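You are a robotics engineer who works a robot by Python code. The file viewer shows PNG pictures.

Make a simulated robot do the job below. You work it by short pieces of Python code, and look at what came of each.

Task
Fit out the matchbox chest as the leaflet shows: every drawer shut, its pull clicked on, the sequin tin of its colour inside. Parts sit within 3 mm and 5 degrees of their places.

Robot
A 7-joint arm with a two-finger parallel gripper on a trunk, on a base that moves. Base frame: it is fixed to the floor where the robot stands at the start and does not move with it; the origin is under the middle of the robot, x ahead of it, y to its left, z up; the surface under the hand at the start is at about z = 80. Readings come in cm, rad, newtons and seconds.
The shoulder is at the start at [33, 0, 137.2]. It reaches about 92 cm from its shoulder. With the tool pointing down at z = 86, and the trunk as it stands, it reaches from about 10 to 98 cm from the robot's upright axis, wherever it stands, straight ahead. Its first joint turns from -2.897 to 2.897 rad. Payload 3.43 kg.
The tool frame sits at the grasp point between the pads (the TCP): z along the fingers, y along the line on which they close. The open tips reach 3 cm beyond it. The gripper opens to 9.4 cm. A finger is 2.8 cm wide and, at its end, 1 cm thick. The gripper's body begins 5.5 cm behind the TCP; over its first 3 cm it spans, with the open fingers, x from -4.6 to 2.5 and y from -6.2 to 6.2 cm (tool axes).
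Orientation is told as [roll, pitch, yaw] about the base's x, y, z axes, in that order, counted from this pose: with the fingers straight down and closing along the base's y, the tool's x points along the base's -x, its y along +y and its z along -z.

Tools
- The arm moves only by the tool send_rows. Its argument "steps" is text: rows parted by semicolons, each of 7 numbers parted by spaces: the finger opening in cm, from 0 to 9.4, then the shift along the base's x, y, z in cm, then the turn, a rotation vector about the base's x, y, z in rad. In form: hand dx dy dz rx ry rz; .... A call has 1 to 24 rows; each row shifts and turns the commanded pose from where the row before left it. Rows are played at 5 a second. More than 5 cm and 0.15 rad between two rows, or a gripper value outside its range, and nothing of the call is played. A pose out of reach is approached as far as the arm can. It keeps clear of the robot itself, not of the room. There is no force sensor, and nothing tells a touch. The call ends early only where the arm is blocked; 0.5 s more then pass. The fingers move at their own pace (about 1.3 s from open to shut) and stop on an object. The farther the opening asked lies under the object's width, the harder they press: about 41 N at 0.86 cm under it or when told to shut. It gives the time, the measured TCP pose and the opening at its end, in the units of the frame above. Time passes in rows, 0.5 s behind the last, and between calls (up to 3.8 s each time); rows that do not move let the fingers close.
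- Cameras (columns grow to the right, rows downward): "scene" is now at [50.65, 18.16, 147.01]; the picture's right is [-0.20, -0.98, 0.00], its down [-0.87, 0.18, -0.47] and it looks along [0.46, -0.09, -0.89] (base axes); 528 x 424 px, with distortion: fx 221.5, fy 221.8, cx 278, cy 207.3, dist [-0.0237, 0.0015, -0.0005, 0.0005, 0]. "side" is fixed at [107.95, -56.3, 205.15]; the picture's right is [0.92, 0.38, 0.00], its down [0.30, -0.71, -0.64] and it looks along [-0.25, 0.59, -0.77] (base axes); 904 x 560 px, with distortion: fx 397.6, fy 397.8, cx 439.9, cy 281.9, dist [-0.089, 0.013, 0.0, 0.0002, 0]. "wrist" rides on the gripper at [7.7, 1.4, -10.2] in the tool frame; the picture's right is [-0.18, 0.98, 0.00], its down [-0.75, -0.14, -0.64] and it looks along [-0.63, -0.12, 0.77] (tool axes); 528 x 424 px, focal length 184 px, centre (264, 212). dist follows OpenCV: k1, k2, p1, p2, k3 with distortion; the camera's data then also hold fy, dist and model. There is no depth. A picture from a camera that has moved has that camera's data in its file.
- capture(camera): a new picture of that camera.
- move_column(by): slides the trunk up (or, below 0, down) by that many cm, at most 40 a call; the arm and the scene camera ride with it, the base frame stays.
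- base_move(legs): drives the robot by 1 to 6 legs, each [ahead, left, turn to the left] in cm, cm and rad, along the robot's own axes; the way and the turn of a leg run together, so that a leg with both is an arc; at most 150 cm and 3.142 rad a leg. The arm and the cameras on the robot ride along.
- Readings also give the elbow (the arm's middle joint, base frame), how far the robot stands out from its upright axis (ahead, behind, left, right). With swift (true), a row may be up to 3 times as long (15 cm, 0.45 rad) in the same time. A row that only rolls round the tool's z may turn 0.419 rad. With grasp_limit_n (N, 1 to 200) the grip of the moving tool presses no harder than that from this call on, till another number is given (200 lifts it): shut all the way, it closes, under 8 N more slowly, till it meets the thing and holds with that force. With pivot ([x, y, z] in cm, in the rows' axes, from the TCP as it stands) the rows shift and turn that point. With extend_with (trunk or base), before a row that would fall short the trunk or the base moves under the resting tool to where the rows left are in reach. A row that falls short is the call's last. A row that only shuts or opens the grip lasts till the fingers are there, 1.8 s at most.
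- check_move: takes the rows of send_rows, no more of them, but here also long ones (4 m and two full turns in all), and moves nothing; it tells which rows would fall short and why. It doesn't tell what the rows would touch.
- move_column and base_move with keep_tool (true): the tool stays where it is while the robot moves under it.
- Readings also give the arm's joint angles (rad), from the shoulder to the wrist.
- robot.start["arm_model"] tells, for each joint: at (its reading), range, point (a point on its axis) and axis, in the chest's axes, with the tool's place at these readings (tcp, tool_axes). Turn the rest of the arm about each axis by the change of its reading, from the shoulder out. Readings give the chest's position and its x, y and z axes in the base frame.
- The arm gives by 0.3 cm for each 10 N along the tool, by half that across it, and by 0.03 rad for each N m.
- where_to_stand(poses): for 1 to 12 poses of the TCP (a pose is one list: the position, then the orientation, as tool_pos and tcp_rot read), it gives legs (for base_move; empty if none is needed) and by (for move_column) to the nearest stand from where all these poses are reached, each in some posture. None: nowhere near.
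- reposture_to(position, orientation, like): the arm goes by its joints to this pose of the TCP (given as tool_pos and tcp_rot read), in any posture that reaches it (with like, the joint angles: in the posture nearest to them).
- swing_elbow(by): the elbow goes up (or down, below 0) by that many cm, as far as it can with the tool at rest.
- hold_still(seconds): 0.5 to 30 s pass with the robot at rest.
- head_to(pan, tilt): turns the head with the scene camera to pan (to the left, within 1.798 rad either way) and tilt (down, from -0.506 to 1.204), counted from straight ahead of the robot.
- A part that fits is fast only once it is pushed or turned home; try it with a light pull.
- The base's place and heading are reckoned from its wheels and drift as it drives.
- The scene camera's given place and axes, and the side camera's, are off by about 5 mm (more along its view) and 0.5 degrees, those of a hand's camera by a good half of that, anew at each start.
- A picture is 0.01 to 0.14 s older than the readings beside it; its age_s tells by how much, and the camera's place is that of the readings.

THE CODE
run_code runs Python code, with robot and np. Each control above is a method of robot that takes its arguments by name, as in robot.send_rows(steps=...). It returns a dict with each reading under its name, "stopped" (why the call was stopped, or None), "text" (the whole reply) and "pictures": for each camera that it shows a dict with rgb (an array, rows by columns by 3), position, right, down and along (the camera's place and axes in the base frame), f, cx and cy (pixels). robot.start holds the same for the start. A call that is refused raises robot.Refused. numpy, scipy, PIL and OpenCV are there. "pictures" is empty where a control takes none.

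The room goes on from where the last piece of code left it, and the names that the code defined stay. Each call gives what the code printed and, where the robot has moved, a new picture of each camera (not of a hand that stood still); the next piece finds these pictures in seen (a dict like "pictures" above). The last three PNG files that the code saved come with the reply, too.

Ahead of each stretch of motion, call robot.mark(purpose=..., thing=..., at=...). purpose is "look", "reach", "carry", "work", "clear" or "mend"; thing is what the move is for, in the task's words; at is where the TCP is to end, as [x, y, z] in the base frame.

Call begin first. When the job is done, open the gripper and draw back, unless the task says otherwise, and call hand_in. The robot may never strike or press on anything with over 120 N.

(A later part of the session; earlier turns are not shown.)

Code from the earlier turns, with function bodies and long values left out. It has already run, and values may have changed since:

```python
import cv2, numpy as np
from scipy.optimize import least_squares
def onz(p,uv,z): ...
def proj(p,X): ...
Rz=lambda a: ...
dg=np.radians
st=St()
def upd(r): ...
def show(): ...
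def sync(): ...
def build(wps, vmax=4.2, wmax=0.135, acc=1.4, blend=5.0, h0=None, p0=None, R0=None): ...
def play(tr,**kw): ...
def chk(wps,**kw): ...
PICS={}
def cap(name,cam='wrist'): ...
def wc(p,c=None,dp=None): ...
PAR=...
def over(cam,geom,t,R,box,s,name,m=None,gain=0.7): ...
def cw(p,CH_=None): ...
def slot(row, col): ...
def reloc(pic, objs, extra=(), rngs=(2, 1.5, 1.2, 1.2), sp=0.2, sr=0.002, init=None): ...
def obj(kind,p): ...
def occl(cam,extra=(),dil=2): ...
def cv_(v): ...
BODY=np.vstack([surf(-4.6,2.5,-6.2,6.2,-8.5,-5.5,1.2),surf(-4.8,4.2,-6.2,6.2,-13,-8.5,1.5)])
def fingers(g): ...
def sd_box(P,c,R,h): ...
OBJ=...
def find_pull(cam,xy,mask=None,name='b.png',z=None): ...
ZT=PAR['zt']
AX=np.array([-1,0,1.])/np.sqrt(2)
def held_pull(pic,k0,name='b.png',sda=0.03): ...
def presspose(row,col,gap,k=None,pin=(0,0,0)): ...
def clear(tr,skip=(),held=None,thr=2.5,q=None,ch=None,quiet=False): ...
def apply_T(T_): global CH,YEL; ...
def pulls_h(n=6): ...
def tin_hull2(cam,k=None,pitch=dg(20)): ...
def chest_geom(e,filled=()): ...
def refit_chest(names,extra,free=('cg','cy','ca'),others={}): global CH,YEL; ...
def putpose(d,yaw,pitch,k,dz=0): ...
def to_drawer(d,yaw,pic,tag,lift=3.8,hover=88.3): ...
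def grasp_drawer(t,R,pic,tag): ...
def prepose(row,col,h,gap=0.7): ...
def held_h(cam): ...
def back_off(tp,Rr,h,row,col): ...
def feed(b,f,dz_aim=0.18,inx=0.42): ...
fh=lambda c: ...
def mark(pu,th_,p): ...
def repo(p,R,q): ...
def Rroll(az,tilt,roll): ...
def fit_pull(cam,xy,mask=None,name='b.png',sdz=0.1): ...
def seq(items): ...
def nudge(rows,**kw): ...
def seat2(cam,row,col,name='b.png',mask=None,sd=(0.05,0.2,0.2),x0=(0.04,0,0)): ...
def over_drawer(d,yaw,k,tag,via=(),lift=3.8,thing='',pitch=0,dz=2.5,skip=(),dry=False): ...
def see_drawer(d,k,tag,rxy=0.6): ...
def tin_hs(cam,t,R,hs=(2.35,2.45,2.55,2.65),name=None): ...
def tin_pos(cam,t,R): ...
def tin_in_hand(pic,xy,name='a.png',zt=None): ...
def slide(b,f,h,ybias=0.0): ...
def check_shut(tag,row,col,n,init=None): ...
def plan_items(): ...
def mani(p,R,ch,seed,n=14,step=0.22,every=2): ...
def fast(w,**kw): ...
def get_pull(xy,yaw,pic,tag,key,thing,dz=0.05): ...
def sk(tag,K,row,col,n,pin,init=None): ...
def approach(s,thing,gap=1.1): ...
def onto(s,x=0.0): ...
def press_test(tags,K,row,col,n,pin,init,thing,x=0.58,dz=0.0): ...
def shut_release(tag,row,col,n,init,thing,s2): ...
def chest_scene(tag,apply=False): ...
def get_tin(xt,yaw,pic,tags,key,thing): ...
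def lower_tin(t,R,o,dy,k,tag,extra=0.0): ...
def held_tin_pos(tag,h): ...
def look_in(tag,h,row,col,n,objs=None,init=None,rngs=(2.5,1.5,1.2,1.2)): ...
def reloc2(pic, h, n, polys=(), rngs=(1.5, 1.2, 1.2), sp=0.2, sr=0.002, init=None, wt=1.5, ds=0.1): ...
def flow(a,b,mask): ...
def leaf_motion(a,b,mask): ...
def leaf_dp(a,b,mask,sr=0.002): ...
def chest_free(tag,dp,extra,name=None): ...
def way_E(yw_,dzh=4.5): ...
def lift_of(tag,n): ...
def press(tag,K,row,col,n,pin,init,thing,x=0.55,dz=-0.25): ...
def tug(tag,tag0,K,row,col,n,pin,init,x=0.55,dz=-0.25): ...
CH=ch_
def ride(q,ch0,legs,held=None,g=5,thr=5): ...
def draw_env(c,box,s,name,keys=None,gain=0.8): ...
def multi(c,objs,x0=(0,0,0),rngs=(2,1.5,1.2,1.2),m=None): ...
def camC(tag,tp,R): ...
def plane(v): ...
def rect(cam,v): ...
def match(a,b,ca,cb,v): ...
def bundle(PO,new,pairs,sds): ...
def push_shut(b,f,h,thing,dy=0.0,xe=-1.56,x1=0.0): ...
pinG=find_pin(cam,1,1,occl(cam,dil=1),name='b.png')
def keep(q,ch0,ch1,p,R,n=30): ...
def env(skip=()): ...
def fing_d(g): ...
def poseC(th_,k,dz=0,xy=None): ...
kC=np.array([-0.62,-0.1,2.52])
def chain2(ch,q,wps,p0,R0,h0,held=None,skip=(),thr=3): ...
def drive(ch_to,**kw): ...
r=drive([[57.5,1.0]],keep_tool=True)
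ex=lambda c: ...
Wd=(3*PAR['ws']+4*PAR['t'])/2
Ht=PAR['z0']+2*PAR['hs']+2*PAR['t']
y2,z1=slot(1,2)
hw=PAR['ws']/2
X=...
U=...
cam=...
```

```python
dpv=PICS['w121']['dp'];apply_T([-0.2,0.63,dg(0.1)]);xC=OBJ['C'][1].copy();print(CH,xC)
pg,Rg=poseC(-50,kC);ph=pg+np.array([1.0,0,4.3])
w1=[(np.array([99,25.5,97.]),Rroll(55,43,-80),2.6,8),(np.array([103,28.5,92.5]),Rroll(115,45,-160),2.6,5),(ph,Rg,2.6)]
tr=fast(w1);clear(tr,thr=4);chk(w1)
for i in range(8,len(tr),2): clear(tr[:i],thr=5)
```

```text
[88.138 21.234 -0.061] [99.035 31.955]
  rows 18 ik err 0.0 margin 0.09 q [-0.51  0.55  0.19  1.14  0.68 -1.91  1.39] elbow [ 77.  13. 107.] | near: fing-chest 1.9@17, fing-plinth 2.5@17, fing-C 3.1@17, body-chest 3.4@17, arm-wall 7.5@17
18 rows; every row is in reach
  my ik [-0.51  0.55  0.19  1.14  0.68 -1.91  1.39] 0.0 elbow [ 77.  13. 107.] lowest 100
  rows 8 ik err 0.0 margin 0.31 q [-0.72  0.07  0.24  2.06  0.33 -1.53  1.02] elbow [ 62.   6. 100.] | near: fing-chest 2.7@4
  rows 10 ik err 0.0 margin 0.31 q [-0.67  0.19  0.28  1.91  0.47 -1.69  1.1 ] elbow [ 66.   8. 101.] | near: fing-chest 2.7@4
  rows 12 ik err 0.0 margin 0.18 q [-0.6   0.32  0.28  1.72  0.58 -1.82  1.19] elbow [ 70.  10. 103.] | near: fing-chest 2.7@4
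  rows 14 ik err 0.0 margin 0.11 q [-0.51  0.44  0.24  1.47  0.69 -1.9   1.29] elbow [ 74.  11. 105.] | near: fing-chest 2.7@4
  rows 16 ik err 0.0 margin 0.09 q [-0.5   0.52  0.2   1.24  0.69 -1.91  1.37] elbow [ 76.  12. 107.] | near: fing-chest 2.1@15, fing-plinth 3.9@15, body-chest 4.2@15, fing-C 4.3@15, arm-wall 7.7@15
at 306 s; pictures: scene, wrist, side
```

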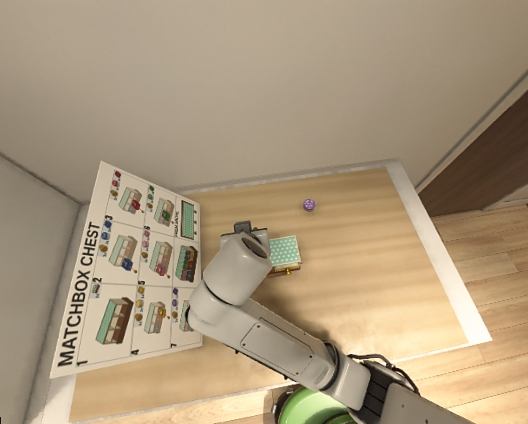

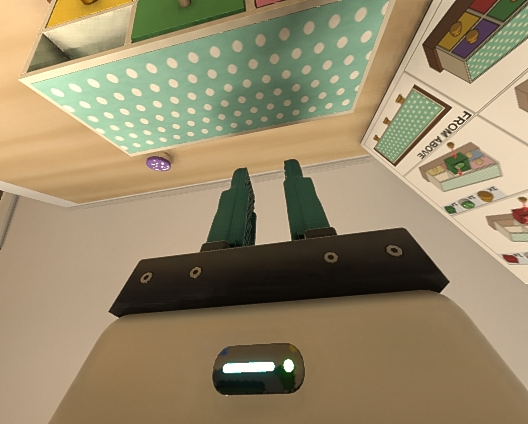

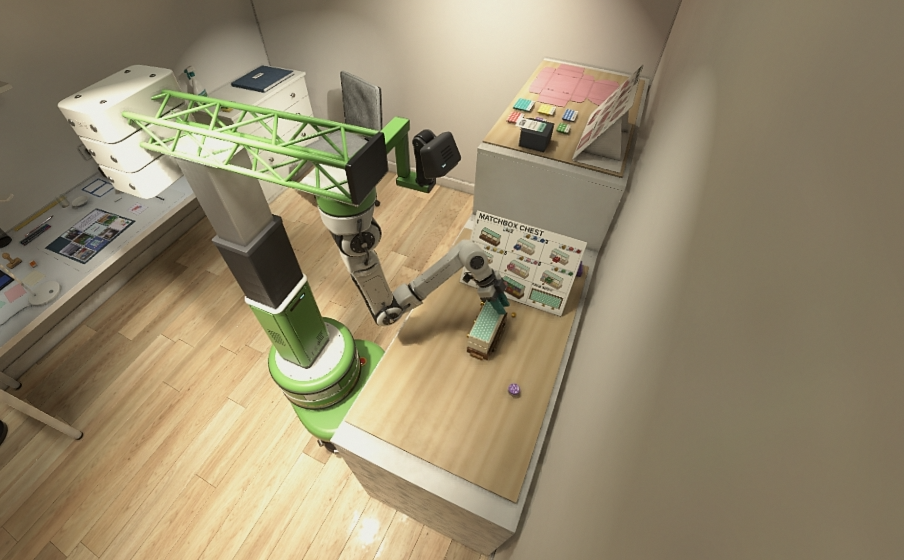

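```python
w1=[(np.array([99,25.5,98.]),Rroll(55,43,-80),2.28,8),(np.array([103,28.5,93]),Rroll(115,45,-160),2.28,5),(ph,Rg,2.28)]
tr=fast(w1,h0=2.28);clear(tr,thr=4)
mark('reach','pull for the green drawer',ph);play(tr)
pic=cap('w122');cam=wc(pic)
over(cam,chest_geom(PAR),np.r_[CH[:2],ZT],Rz(CH[2]),(0,0,528,300),2.2,'a.png',occl(cam))
```

```text
rows 18 ik err 0.0 margin 0.08 q [-0.51  0.55  0.2   1.14  0.67 -1.91  1.39] elbow [ 77.  13. 107.] | near: fing-chest 2.1@17, fing-plinth 2.6@17, fing-C 3.1@17, body-chest 3.4@17, arm-wall 7.5@17
t 310.3 stop None tcp [101.11  31.2   88.35] rpy [-0.004, 0.786, -0.875] gap 2.24 err [ 0.134  0.21  -0.055] [-0.001  0.003  0.   ] 
  q [-0.574  0.572  0.278  1.115  0.618 -1.92   1.356] elbow [77.16, 14.0, 107.78] chest [ 57.08   2.54 136.96] base [23.92, 3.33, -0.018]
at 310 s; pictures: scene, wrist, side, a.png
```

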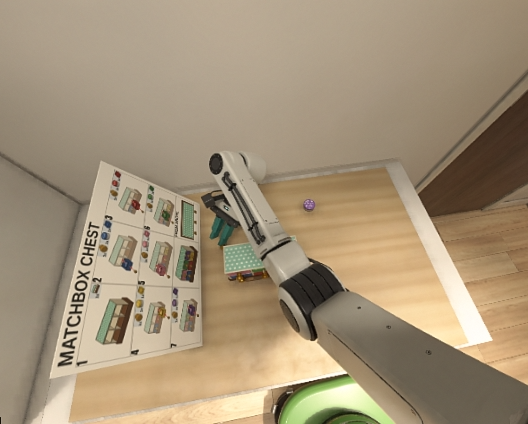

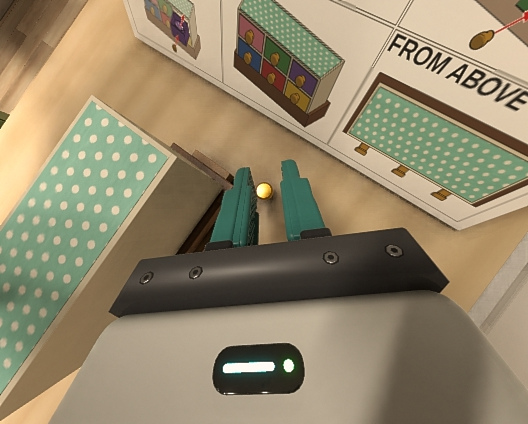

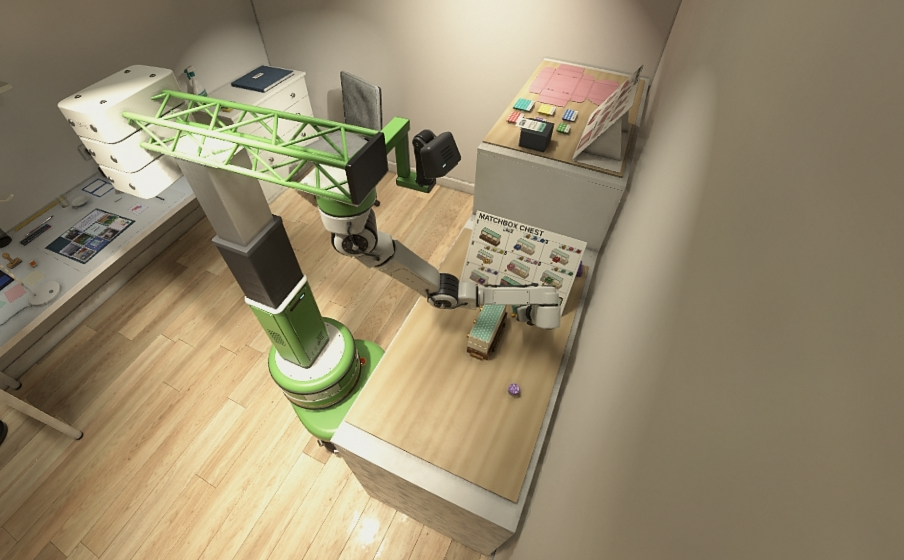

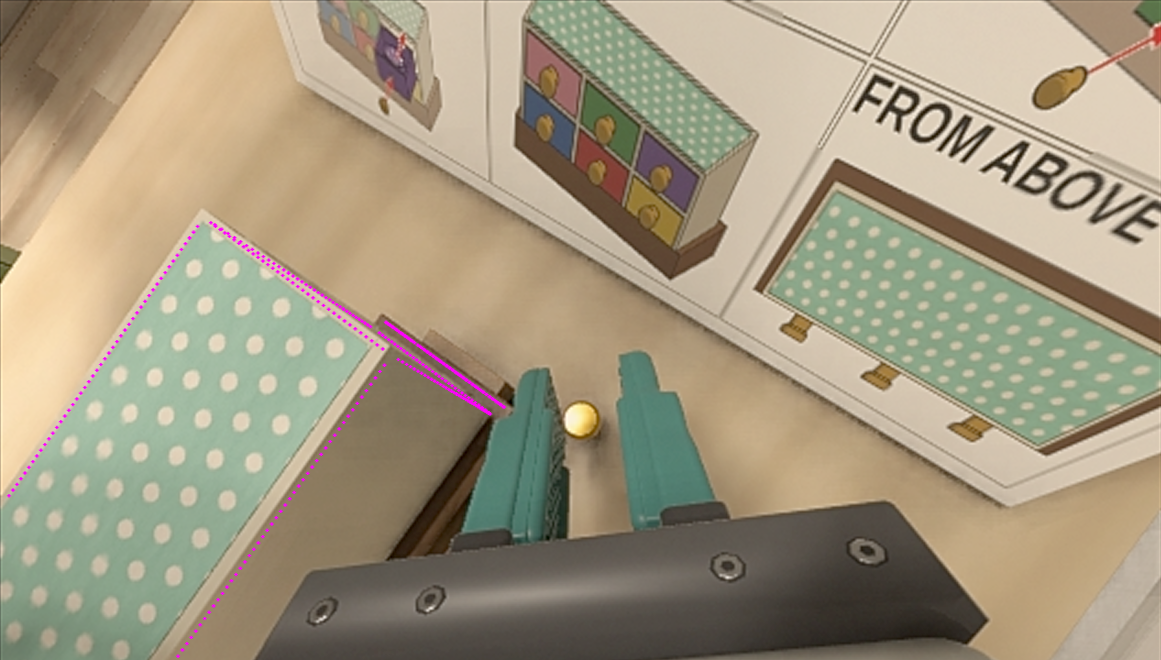

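```python
pic=PICS['w122']
X=[cw([0,Wd,Ht]),cw([PAR['D'],Wd,Ht])];U_=np.array([(203,208),(391,345)])/2.2-0.3
s=least_squares(lambda v:np.r_[(proj(wc(pic,dp=v),X)-U_).ravel(),v/([.5,.5,.15]+[0.003]*3)],np.zeros(6));print(s.x,np.round(s.fun[:4],1))
tp1,Rr1=reloc(pic,[obj('c',CH)],ex,sp=0.4,sr=0.003,rngs=(2,1.5,1.2,1.2),init=s.x)
cam=wc(pic);over(cam,chest_geom(PAR),np.r_[CH[:2],ZT],Rz(CH[2]),(60,70,330,280),4.4,'a.png',occl(cam))
x1=find_pull(cam,xC,occl(cam,dil=1));print('in chest',Rz(CH[2])[:2,:2].T@(x1-CH[:2]))
```

```text
[ 0.127 -0.207 -0.026  0.    -0.     0.   ] [ 0.1  0.  -0.   0. ]
  reloc [ 0.129 -0.168 -0.073] [-0.26   0.033  0.226] sd [0.019 0.009 0.023] [(365, 0.12)]
  tcp in chest [12.389 10.594  7.631] rpy [ -0.452  44.847 -46.5  ]
  pull at [98.968 32.046 -0.002] n 32 med 0.2
in chest [10.147 11.456]
at 310 s; pictures: a.png, b.png
```

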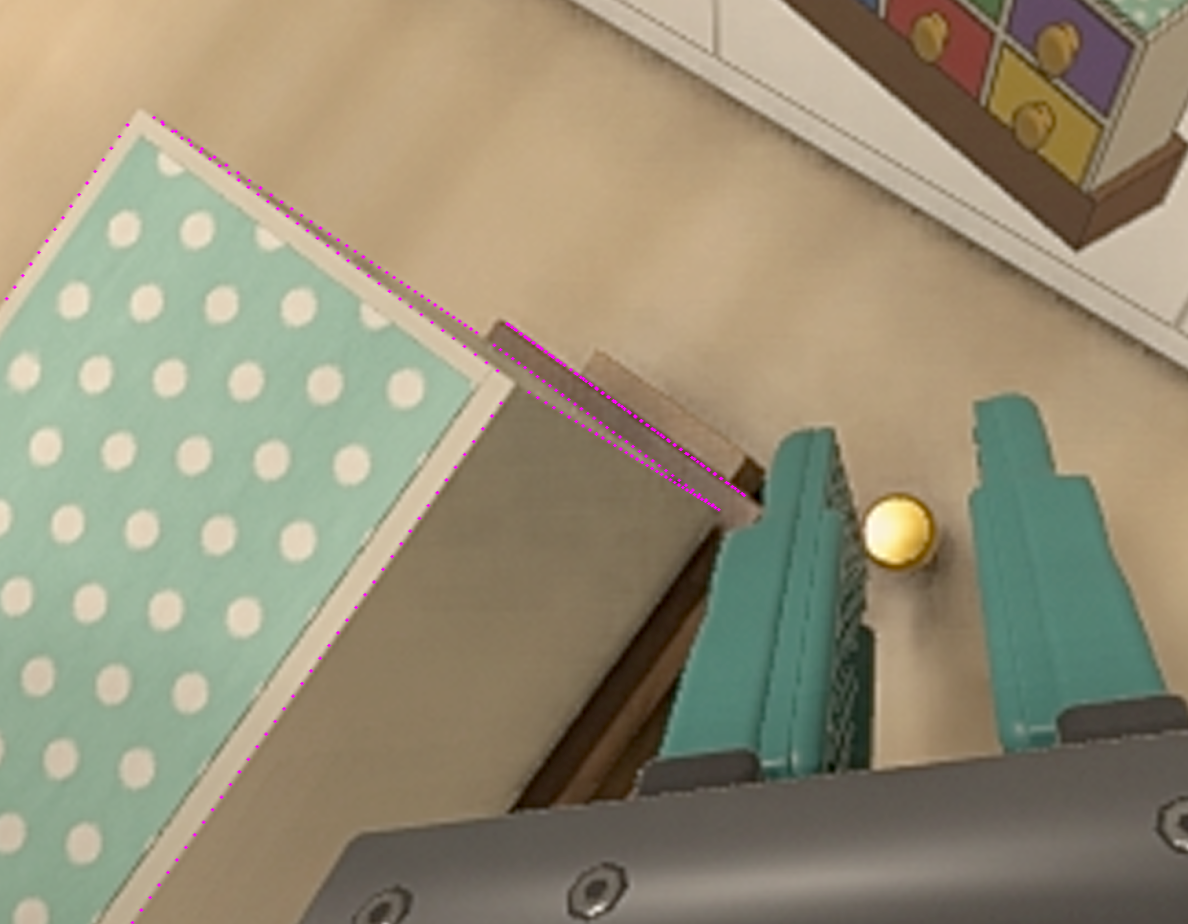

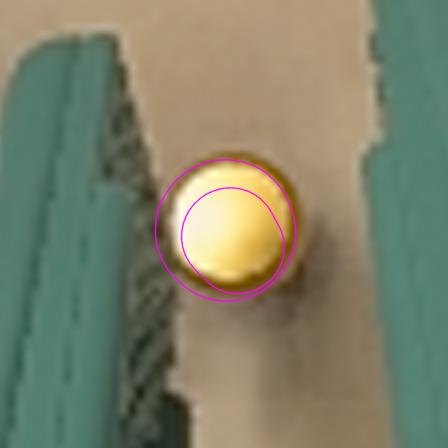

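```python
zh=ZT+1.3;u=proj(cam,np.r_[x1,zh])[0]+[0.69,-0.94];x2=onz(cam,u,zh)[:2];print(x2,Rz(CH[2])[:2,:2].T@(x2-CH[:2]))
xC=x2.copy();OBJ['C']=('p',xC)
E=env(('C',))
def clr(p,R,g):
    out={}
    for pn,P in dict(fing=fingers(g),body=BODY).items():
        for en in('plinth','chest','cleat1','cleatB','table'): out[pn+'-'+en]=round(float(sd_box(P@R.T+p,*E[en]).min()),2)
    return out
for th_ in(-55,-50,-45):
  for k in([-0.62,-0.1,2.52],[-0.7,-0.1,2.45],[-0.77,-0.08,2.37]):
    p_,R_=poseC(th_,k);print(th_,k,[min(clr(p_+[0,0,dz],R_,2.25)['fing-plinth'] for dz in(0,0.5,1,1.5,2,2.5))],clr(p_,R_,2.25))
```

```text
[98.976 32.164] [10.148 11.573]
-55 [-0.62, -0.1, 2.52] [0.57] {'fing-plinth': 0.57, 'fing-chest': 1.03, 'fing-cleat1': 1.31, 'fing-cleatB': 2.21, 'fing-table': 0.32, 'body-plinth': 2.98, 'body-chest': 0.33, 'body-cleat1': 8.7, 'body-cleatB': 3.09, 'body-table': 4.1}
-55 [-0.7, -0.1, 2.45] [0.56] {'fing-plinth': 0.56, 'fing-chest': 1.0, 'fing-cleat1': 1.27, 'fing-cleatB': 2.27, 'fing-table': 0.33, 'body-plinth': 2.92, 'body-chest': 0.27, 'body-cleat1': 8.63, 'body-cleatB': 3.06, 'body-table': 4.11}
-55 [-0.77, -0.08, 2.37] [0.54] {'fing-plinth': 0.54, 'fing-chest': 0.97, 'fing-cleat1': 1.21, 'fing-cleatB': 2.28, 'fing-table': 0.32, 'body-plinth': 2.85, 'body-chest': 0.18, 'body-cleat1': 8.55, 'body-cleatB': 3.01, 'body-table': 4.1}
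-50 [-0.62, -0.1, 2.52] [0.52] {'fing-plinth': 0.52, 'fing-chest': 1.13, 'fing-cleat1': 1.3, 'fing-cleatB': 2.29, 'fing-table': 0.32, 'body-plinth': 3.68, 'body-chest': 0.91, 'body-cleat1': 8.94, 'body-cleatB': 3.68, 'body-table': 4.1}
-50 [-0.7, -0.1, 2.45] [0.52] {'fing-plinth': 0.52, 'fing-chest': 1.08, 'fing-cleat1': 1.25, 'fing-cleatB': 2.33, 'fing-table': 0.33, 'body-plinth': 3.62, 'body-chest': 0.84, 'body-cleat1': 8.87, 'body-cleatB': 3.64, 'body-table': 4.11}
-50 [-0.77, -0.08, 2.37] [0.52] {'fing-plinth': 0.52, 'fing-chest': 1.01, 'fing-cleat1': 1.17, 'fing-cleatB': 2.35, 'fing-table': 0.32, 'body-plinth': 3.55, 'body-chest': 0.75, 'body-cleat1': 8.79, 'body-cleatB': 3.57, 'body-table': 4.1}
-45 [-0.62, -0.1, 2.52] [0.5] {'fing-plinth': 0.5, 'fing-chest': 1.28, 'fing-cleat1': 1.28, 'fing-cleatB': 2.42, 'fing-table': 0.32, 'body-plinth': 4.37, 'body-chest': 1.5, 'body-cleat1': 9.15, 'body-cleatB': 4.38, 'body-table': 4.1}
-45 [-0.7, -0.1, 2.45] [0.47] {'fing-plinth': 0.47, 'fing-chest': 1.2, 'fing-cleat1': 1.23, 'fing-cleatB': 2.44, 'fing-table': 0.33, 'body-plinth': 4.31, 'body-chest': 1.42, 'body-cleat1': 9.09, 'body-cleatB': 4.32, 'body-table': 4.11}
-45 [-0.77, -0.08, 2.37] [0.45] {'fing-plinth': 0.45, 'fing-chest': 1.11, 'fing-cleat1': 1.17, 'fing-cleatB': 2.44, 'fing-table': 0.32, 'body-plinth': 4.24, 'body-chest': 1.33, 'body-cleat1': 9.01, 'body-cleatB': 4.24, 'body-table': 4.1}
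at 310 s; pictures: none, as the robot has not moved
```

```python
kC=np.array([-0.7,-0.06,2.45]);pg,Rg=poseC(-50,kC)
tg=st.p+pg+[0.05,0.05,1.5]-cam['tp'];print(tg-st.p)
mark('reach','pull for the green drawer',tg-[0,0,1.5])
tr=build([(tg,Rg,2.28)],vmax=1.2,acc=0.6);clear(tr,skip=('C',),thr=2);play(tr)
pic=cap('w123');tp1,Rr1=reloc(pic,[obj('c',CH)],ex,sp=0.3,sr=0.003,rngs=(2,1.5,1.2,1.2),init=PICS['w122']['dp'])
cam=wc(pic);over(cam,chest_geom(PAR),np.r_[CH[:2],ZT],Rz(CH[2]),(60,50,330,260),4.4,'a.png',occl(cam))
k0=fit_pull(cam,xC,occl(cam,dil=1),sdz=0.03)
```

```text
[-1.285  0.255 -2.658]
  rows 5 ik err 0.0 margin 0.09 q [-0.6   0.55  0.34  1.09  0.58 -1.87  1.31] elbow [ 76.  14. 107.] | near: fing-plinth 0.4@4, body-chest 0.8@4, fing-chest 0.9@4, fing-table 2.0@4, fing-cleat1 2.0@4
t 312.2 stop None tcp [99.9  31.36 85.83] rpy [-0.002, 0.786, -0.875] gap 2.24 err [0.21  0.115 0.084] [-0.     0.001 -0.001] 
  q [-0.583  0.545  0.271  1.079  0.616 -1.861  1.325] elbow [76.58, 13.63, 107.02] chest [ 57.08   2.54 136.96] base [23.92, 3.33, -0.018]
  reloc [ 0.083 -0.113 -0.118] [-0.203 -0.038  0.174] sd [0.023 0.007 0.022] [(303, 0.14)]
  tcp in chest [11.171 10.687  5.02 ] rpy [ -0.337  44.817 -46.43 ]
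  pull at [99.048 32.06  -0.014] n 56 med 0.32
  head in tool [-1.804 -0.121  3.55 ]
at 312 s; pictures: scene, wrist, side, a.png, b.png
```

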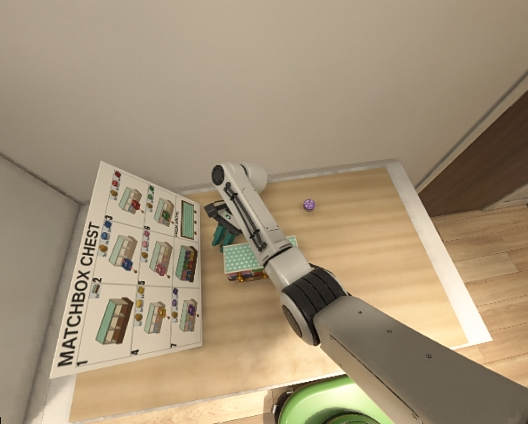

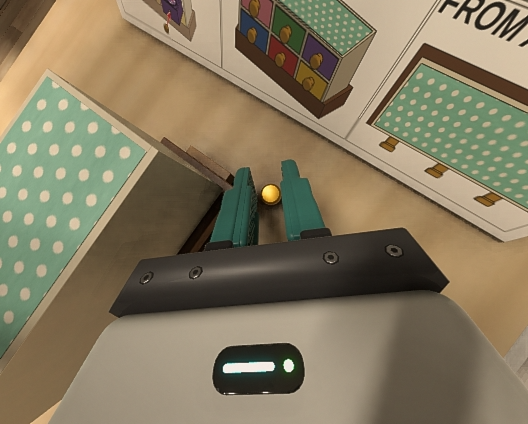

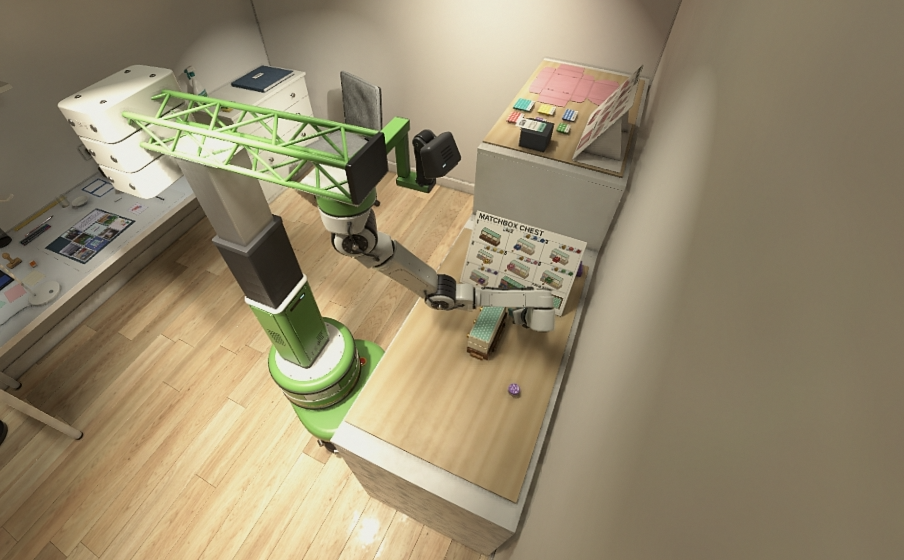

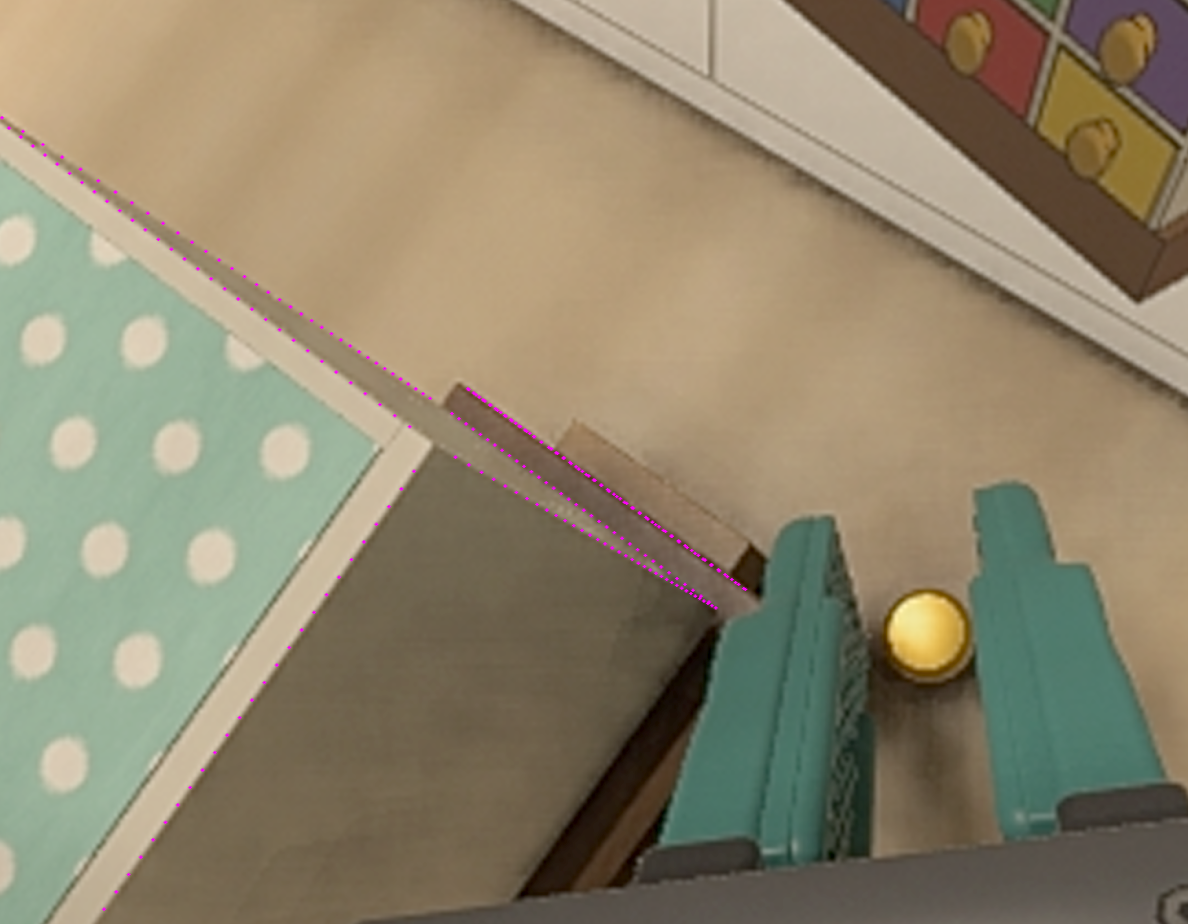

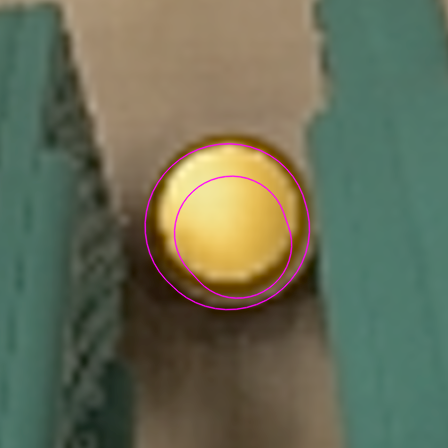

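```python
xC=np.array([98.99,32.145]);pg,Rg=poseC(-50,kC,0.03)
tg=st.p+pg-cam['tp'];print(tg-st.p)
d=tg-st.p;p0=st.p.copy()
play([(2.28,p0+np.r_[d[:2]*a,d[2]*b],Rg) for a,b in((0.6,0.15),(1,0.48),(1,0.82),(1,1))])
pic=cap('w124');tp1,Rr1=reloc(pic,[obj('c',CH)],ex,sp=0.3,sr=0.003,rngs=(2,1.5,1.2,1.2),init=PICS['w123']['dp'])
cam=wc(pic);over(cam,chest_geom(PAR),np.r_[CH[:2],ZT],Rz(CH[2]),(60,50,330,260),4.4,'a.png',occl(cam))
k0=fit_pull(cam,xC,occl(cam,dil=1),sdz=0.03);print(cam['tR'].T@(np.r_[xC,ZT+1.245]-cam['tp']))
```

```text
[-0.112  0.02  -1.518]
t 313.3 stop None tcp [99.82 31.21 84.2 ] rpy [-0.004, 0.786, -0.875] gap 2.24 err [ 0.242 -0.055 -0.028] [-0.001  0.003  0.   ] 
  q [-0.571  0.552  0.26   1.019  0.613 -1.82   1.293] elbow [76.88, 13.35, 107.43] chest [ 57.08   2.54 136.96] base [23.92, 3.33, -0.018]
  reloc [ 0.053 -0.057 -0.005] [-0.228 -0.034  0.184] sd [0.025 0.009 0.021] [(249, 0.17)]
  tcp in chest [11.067 10.624  3.569] rpy [ -0.374  44.833 -46.484]
  pull at [99.023 32.04  -0.012] n 66 med 0.26
  head in tool [-0.798 -0.04   2.501]
[-0.718  0.003  2.563]
at 313 s; pictures: scene, wrist, side, a.png, b.png
```

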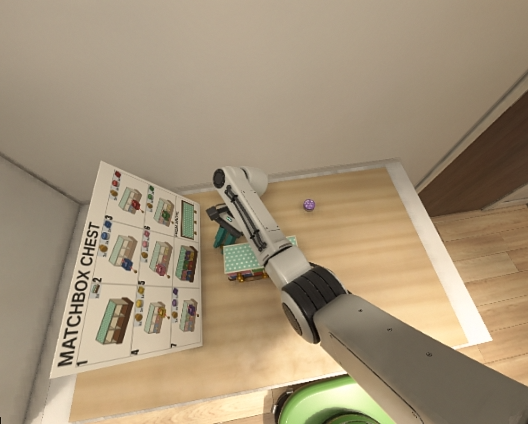

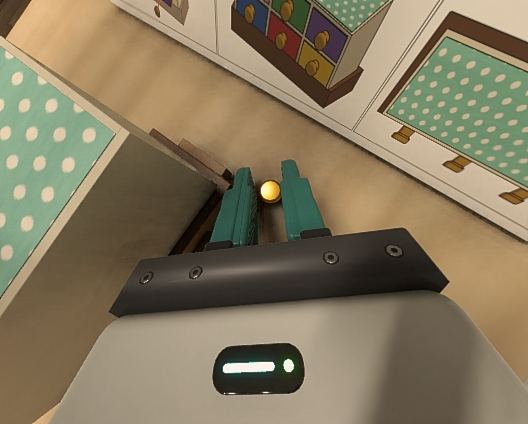

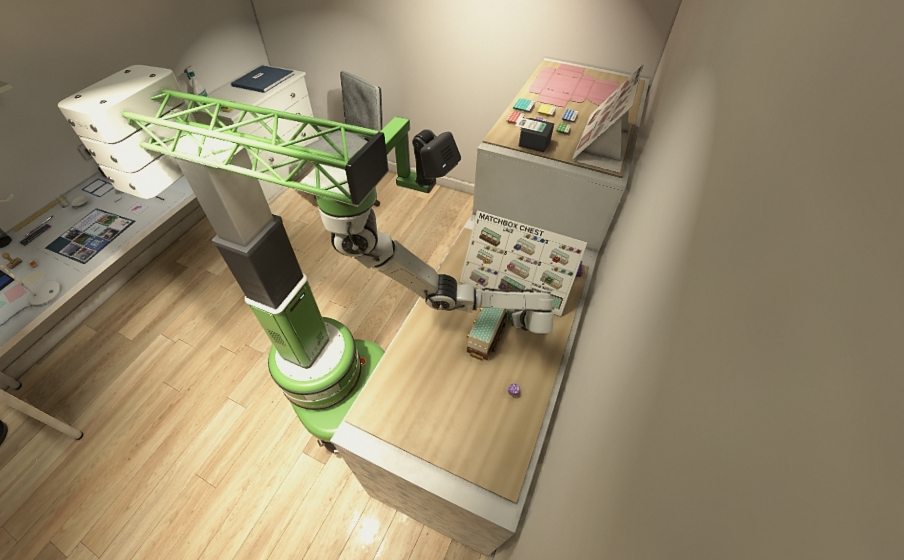

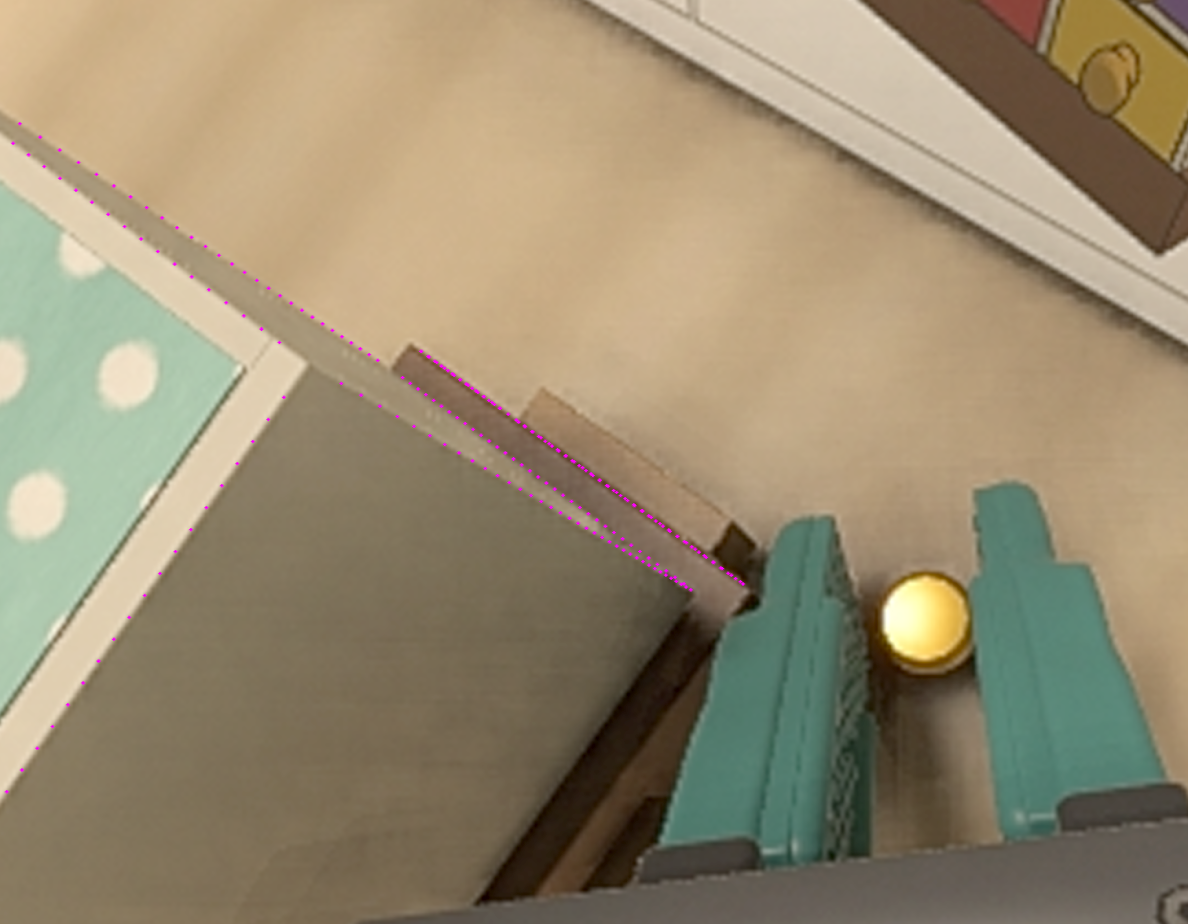

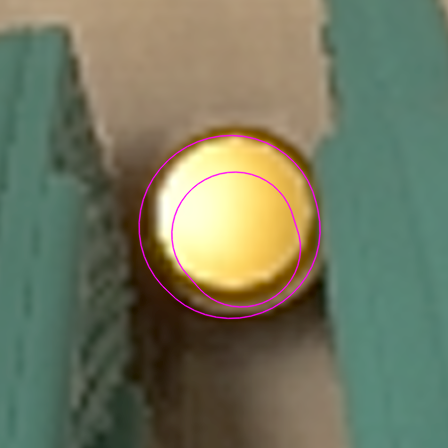

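```python
p1=st.p+Rg@np.array([0,0,0.12])
play([(2.28,p1,Rg),(2.28,p1,Rg),(0,p1,Rg)],grasp_limit_n=40)
pic=cap('w125');tp1,Rr1=reloc(pic,[obj('c',CH)],ex,sp=0.3,sr=0.003,rngs=(2,1.5,1.2,1.2),init=PICS['w124']['dp'])
cam=wc(pic);k0=cam['tR'].T@(np.r_[xC,ZT+1.245]-cam['tp']);print(k0);k0[1]=0
K=held_pull(pic,k0);print(st.gap)
```

```text
t 314.4 stop None tcp [99.53 31.32 84.16] rpy [-0.004, 0.786, -0.875] gap 1.57 err [ 0.006 -0.01   0.016] [-0.001  0.003  0.   ] 
  q [-0.574  0.546  0.262  1.025  0.613 -1.819  1.295] elbow [76.53, 13.32, 107.53] chest [ 57.08   2.54 136.96] base [23.92, 3.33, -0.018]
  reloc [-0.217 -0.09  -0.294] [-0.08   0.013  0.036] sd [0.125 0.008 0.106] [(239, 0.13)]
  tcp in chest [10.548 10.636  3.175] rpy [ -0.334  44.969 -46.579]
[-0.704  0.364  2.023]
  head in tool [-0.633  0.091  2.113] d [0.114 0.091 0.013] n 38 med 0.25
1.57
at 314 s; pictures: scene, wrist, side, b.png
```

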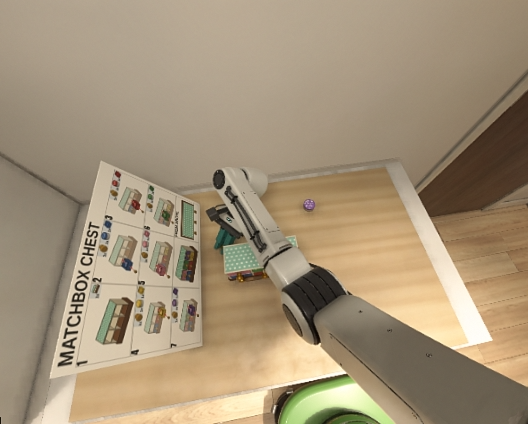

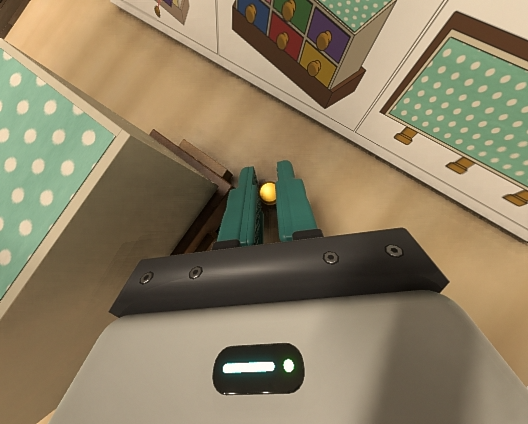

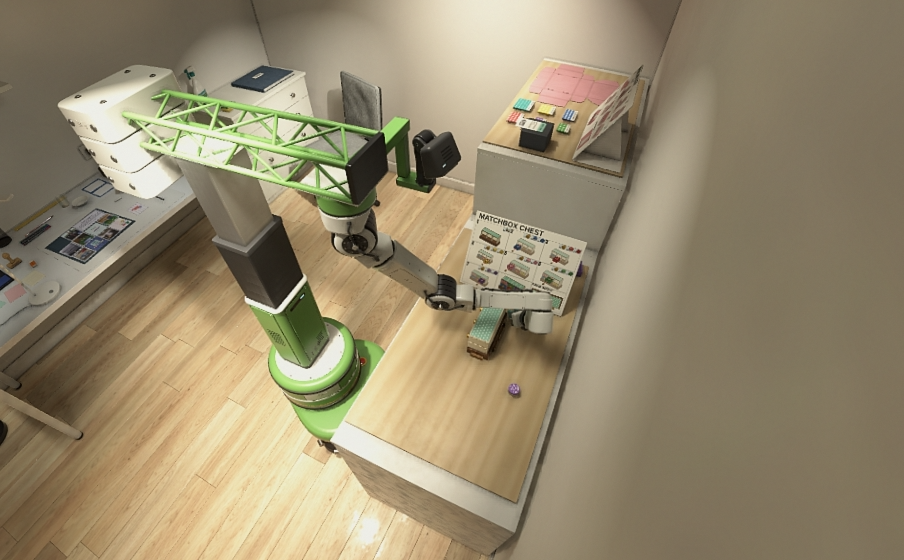

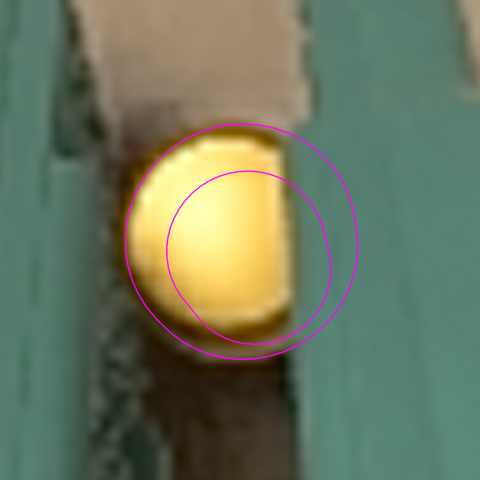

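```python
pic=PICS['w125'];pic['dp']=PICS['w124']['dp'].copy()
k0=np.array([-0.72,0,2.45]);K=held_pull(pic,k0)
print(pinG)
pp,Rp=presspose(1,1,2.3,K,pinG*[0,1,1]);pp=pp+[0,0,0.25]
w2=[(st.p+[0.6,-0.1,2.5],Rg,0,1.5),(st.p+[1.6,-1,7.0],Rroll(125,45,-173),0,4),(np.array([99,26,97.5]),Rroll(85,45,-120),0,7),(np.array([88,22,98.5]),Rroll(30,45,-45),0,7),(pp+cv_([-1.5,0,3.5]),Rp,0,3),(pp,Rp,0)]
tr=fast(w2);HP=np.array([K+a*AX+0.87*(np.cos(b)*np.array([0,1,0])+np.sin(b)*np.array([.707,0,.707])) for a in(-0.32,0.3,1.25) for b in np.arange(8)*np.pi/4])
clear(tr,skip=('C',),held=HP,thr=3);clear(tr[3:],skip=('C',),held=HP,thr=3.5);chk(w2)
```

```text
Traceback (most recent call last):
  File "code51", line 8, in held_pull
    E=sil_edges(cam,hl(x),rng,m,'brass',4);s=least_squares(lambda v:np.r_[rob(sdist(hl(v),E),0.5)/0.5,v/[0.3,0.03,sda]],x);x=s.x
                    ~~^^^
  File "code51", line 6, in <lambda>
    hl=lambda v:rev_hulls(cam,pull_parts(PU),cam['tp']+cam['tR']@(k0+U@v+1.245*AX),-cam['tR']@AX);x=np.zeros(3)
                ~~~~~~~~~^^^^^^^^^^^^^^^^^^^^^^^^^^^^^^^^^^^^^^^^^^^^^^^^^^^^^^^^^^^^^^^^^^^^^^^^
  File "code43", line 9, in rev_hulls
    P=np.vstack([p+h*a+r*(np.outer(np.cos(AA),u)+np.outer(np.sin(AA),v)) for r,h in prof]);uv=proj(cam,P);h=ConvexHull(uv);H.append((uv[h.vertices],h.equations))
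                                                                                              ~~~~^^^^^^^
  File "code2", line 18, in proj
    k=K(p); return np.stack([k[0,0]*xd+k[0,2],k[1,1]*yd+k[1,2]],1)
TypeError: 'numpy.ndarray' object is not callable
at 314 s; pictures: none, as the robot has not moved
```

```python
def K(p):
    return np.array([[p['f'],0,p['cx']],[0,p.get('fy',p['f']),p['cy']],[0,0,1.]])
pic=PICS['w125'];pic['dp']=PICS['w124']['dp'].copy()
k0=np.array([-0.72,0,2.45]);KG=held_pull(pic,k0)
print(pinG)
pinG=np.array(pinG)*[0,1,1]
pp,Rp=presspose(1,1,2.3,KG,pinG);pp=pp+[0,0,0.25]
w2=[(st.p+[0.6,-0.1,2.5],Rg,0,1.5),(st.p+[1.6,-1,7.0],Rroll(125,45,-173),0,4),(np.array([99,26,97.5]),Rroll(85,45,-120),0,7),(np.array([88,22,98.5]),Rroll(30,45,-45),0,7),(pp+cv_([-1.5,0,3.5]),Rp,0,3),(pp,Rp,0)]
tr=fast(w2,h0=0);HP=np.array([KG+a*AX+0.87*(np.cos(b)*np.array([0,1,0])+np.sin(b)*np.array([.707,0,.707])) for a in(-0.32,0.3,1.25) for b in np.arange(8)*np.pi/4])
clear(tr,skip=('C',),held=HP,thr=3);clear(tr[3:],skip=('C',),held=HP,thr=3.5);chk(w2)
```

```text
head in tool [-0.712  0.088  2.481] d [0.028 0.088 0.016] n 37 med 0.25
[ 0.1   -0.006  0.002]
  rows 21 ik err 0.0 margin 0.07 q [-1.17 -0.38 -0.07  2.05 -0.78 -1.44  1.31] elbow [ 53.  -7. 101.] | near: body-chest 0.7@0, fing-plinth 0.7@0, held-table 0.9@0, fing-chest 1.2@0, fing-table 1.3@0, fing-cleat1 1.8@0, held-plinth 1.8@0, held-chest 2.3@20, held-pull1 2.4@20, held-cleat1 2.9@0, fing-cleatB 2.9@0, arm-chest 6.9@0
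  rows 18 ik err 0.0 margin 0.07 q [-1.18 -0.38 -0.07  2.05 -0.78 -1.45  1.31] elbow [ 53.  -7. 101.] | near: fing-chest 1.6@0, held-chest 2.3@17, held-pull1 2.4@17, fing-pull1 3.1@17
21 rows; every row is in reach
  my ik [-1.17 -0.38 -0.07  2.05 -0.78 -1.44  1.31] 0.0 elbow [ 53.  -7. 101.] lowest 100
at 314 s; pictures: scene, wrist, side, b.png
```

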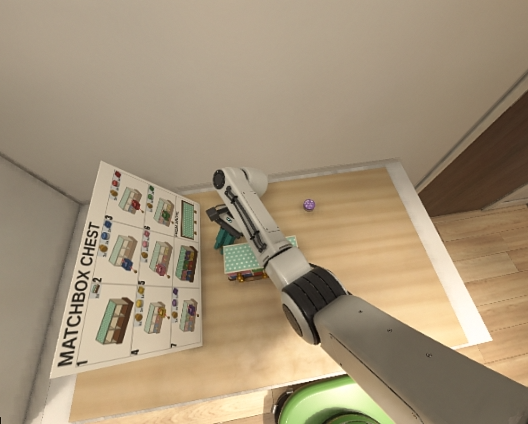

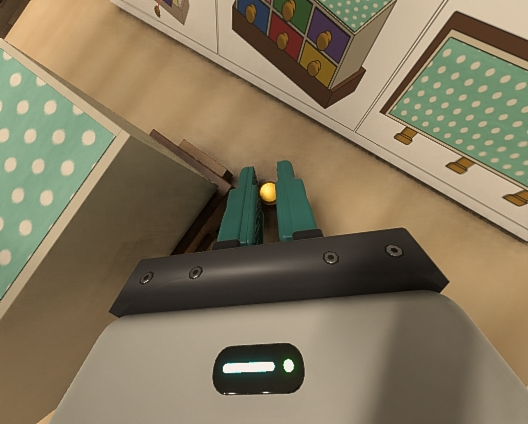

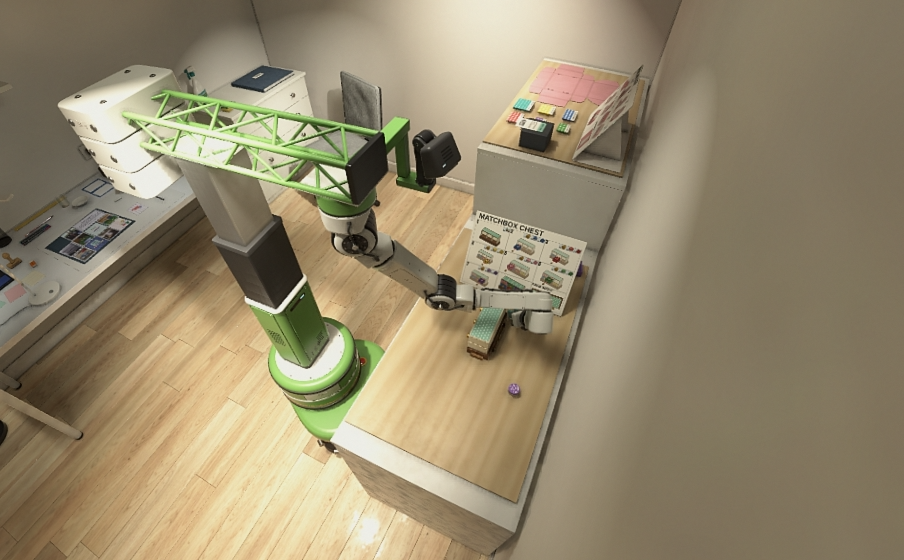

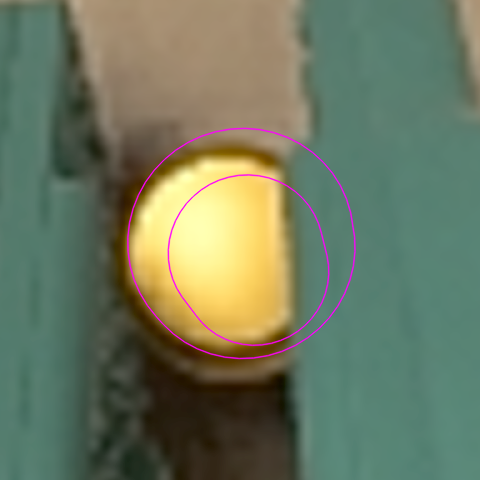

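```python
KG=held_pull(pic,np.array([-0.80,0.03,2.37]))
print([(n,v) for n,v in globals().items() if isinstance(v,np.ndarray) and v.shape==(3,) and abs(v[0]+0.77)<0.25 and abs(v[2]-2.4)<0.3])
```

```text
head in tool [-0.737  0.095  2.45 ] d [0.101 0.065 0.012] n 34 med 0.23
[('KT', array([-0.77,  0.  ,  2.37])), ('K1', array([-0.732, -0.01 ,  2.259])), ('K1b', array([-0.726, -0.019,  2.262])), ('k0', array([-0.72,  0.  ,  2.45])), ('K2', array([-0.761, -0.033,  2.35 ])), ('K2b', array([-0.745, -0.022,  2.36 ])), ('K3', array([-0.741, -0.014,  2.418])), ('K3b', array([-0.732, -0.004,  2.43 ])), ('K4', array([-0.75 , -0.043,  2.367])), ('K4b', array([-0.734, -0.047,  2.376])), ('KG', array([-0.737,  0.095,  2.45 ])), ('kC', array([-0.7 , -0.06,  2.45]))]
at 314 s; pictures: b.png
```

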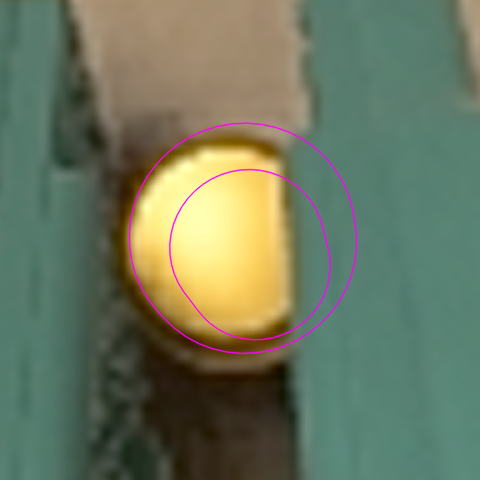

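```python
KG=np.array([-0.80,-0.02,2.38])
pp,Rp=presspose(1,1,2.3,KG,pinG);pp=pp+[0,0,0.25]
w2=[(st.p+[0.7,-0.1,2.5],Rg,0,1.5),(st.p+[1.8,-1,7.0],Rroll(126,45,-174),0,4),(np.array([99,26,98]),Rroll(85,45,-120),0,7),(np.array([88,22,99]),Rroll(30,45,-45),0,7),(pp+cv_([-1.5,0,3.5]),Rp,0,3),(pp,Rp,0)]
tr=build(w2,h0=0,acc=1.2);OBJ.pop('C');clear(tr[3:],held=HP,thr=3.5)
mark('carry','pull for the green drawer',pp);play(tr)
cap('w126');s=sk('w126',KG,1,1,4,pinG,[0.1,-0.1,-0.1,0,0,0]);KGb=held_pull(PICS['w126'],KG)
```

```text
rows 18 ik err 0.0 margin 0.06 q [-1.19 -0.38 -0.06  2.04 -0.78 -1.45  1.32] elbow [ 53.  -7. 101.] | near: fing-chest 1.8@1, held-pull1 2.2@17, held-chest 2.3@17, fing-pull1 3.0@17
t 319.1 stop None tcp [82.59 21.57 90.26] rpy [-0.008, -0.782, -0.057] gap 1.51 err [ 0.234 -0.034  0.015] [-0.005  0.004 -0.001] 
  q [-1.084 -0.377 -0.138  2.035 -0.796 -1.415  1.272] elbow [51.65, -6.11, 101.19] chest [ 57.06   2.54 136.97] base [23.92, 3.33, -0.018]
  reloc [-0.273  0.005 -0.151] [ 0.043 -0.111  0.029] sd [0.011 0.015 0.011] [(829, 0.24)]
  tcp in chest [-5.774  0.029  9.475] rpy [ -0.274 -44.94    0.202]
  socket from pin foot [-2.282  0.011  0.116] axis deg [ 0.008 -0.06 ]
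  head in tool [-0.774  0.006  2.405] d [ 0.035  0.026 -0.001] n 51 med 0.24
at 319 s; pictures: scene, wrist, side, a.png, b.png
```

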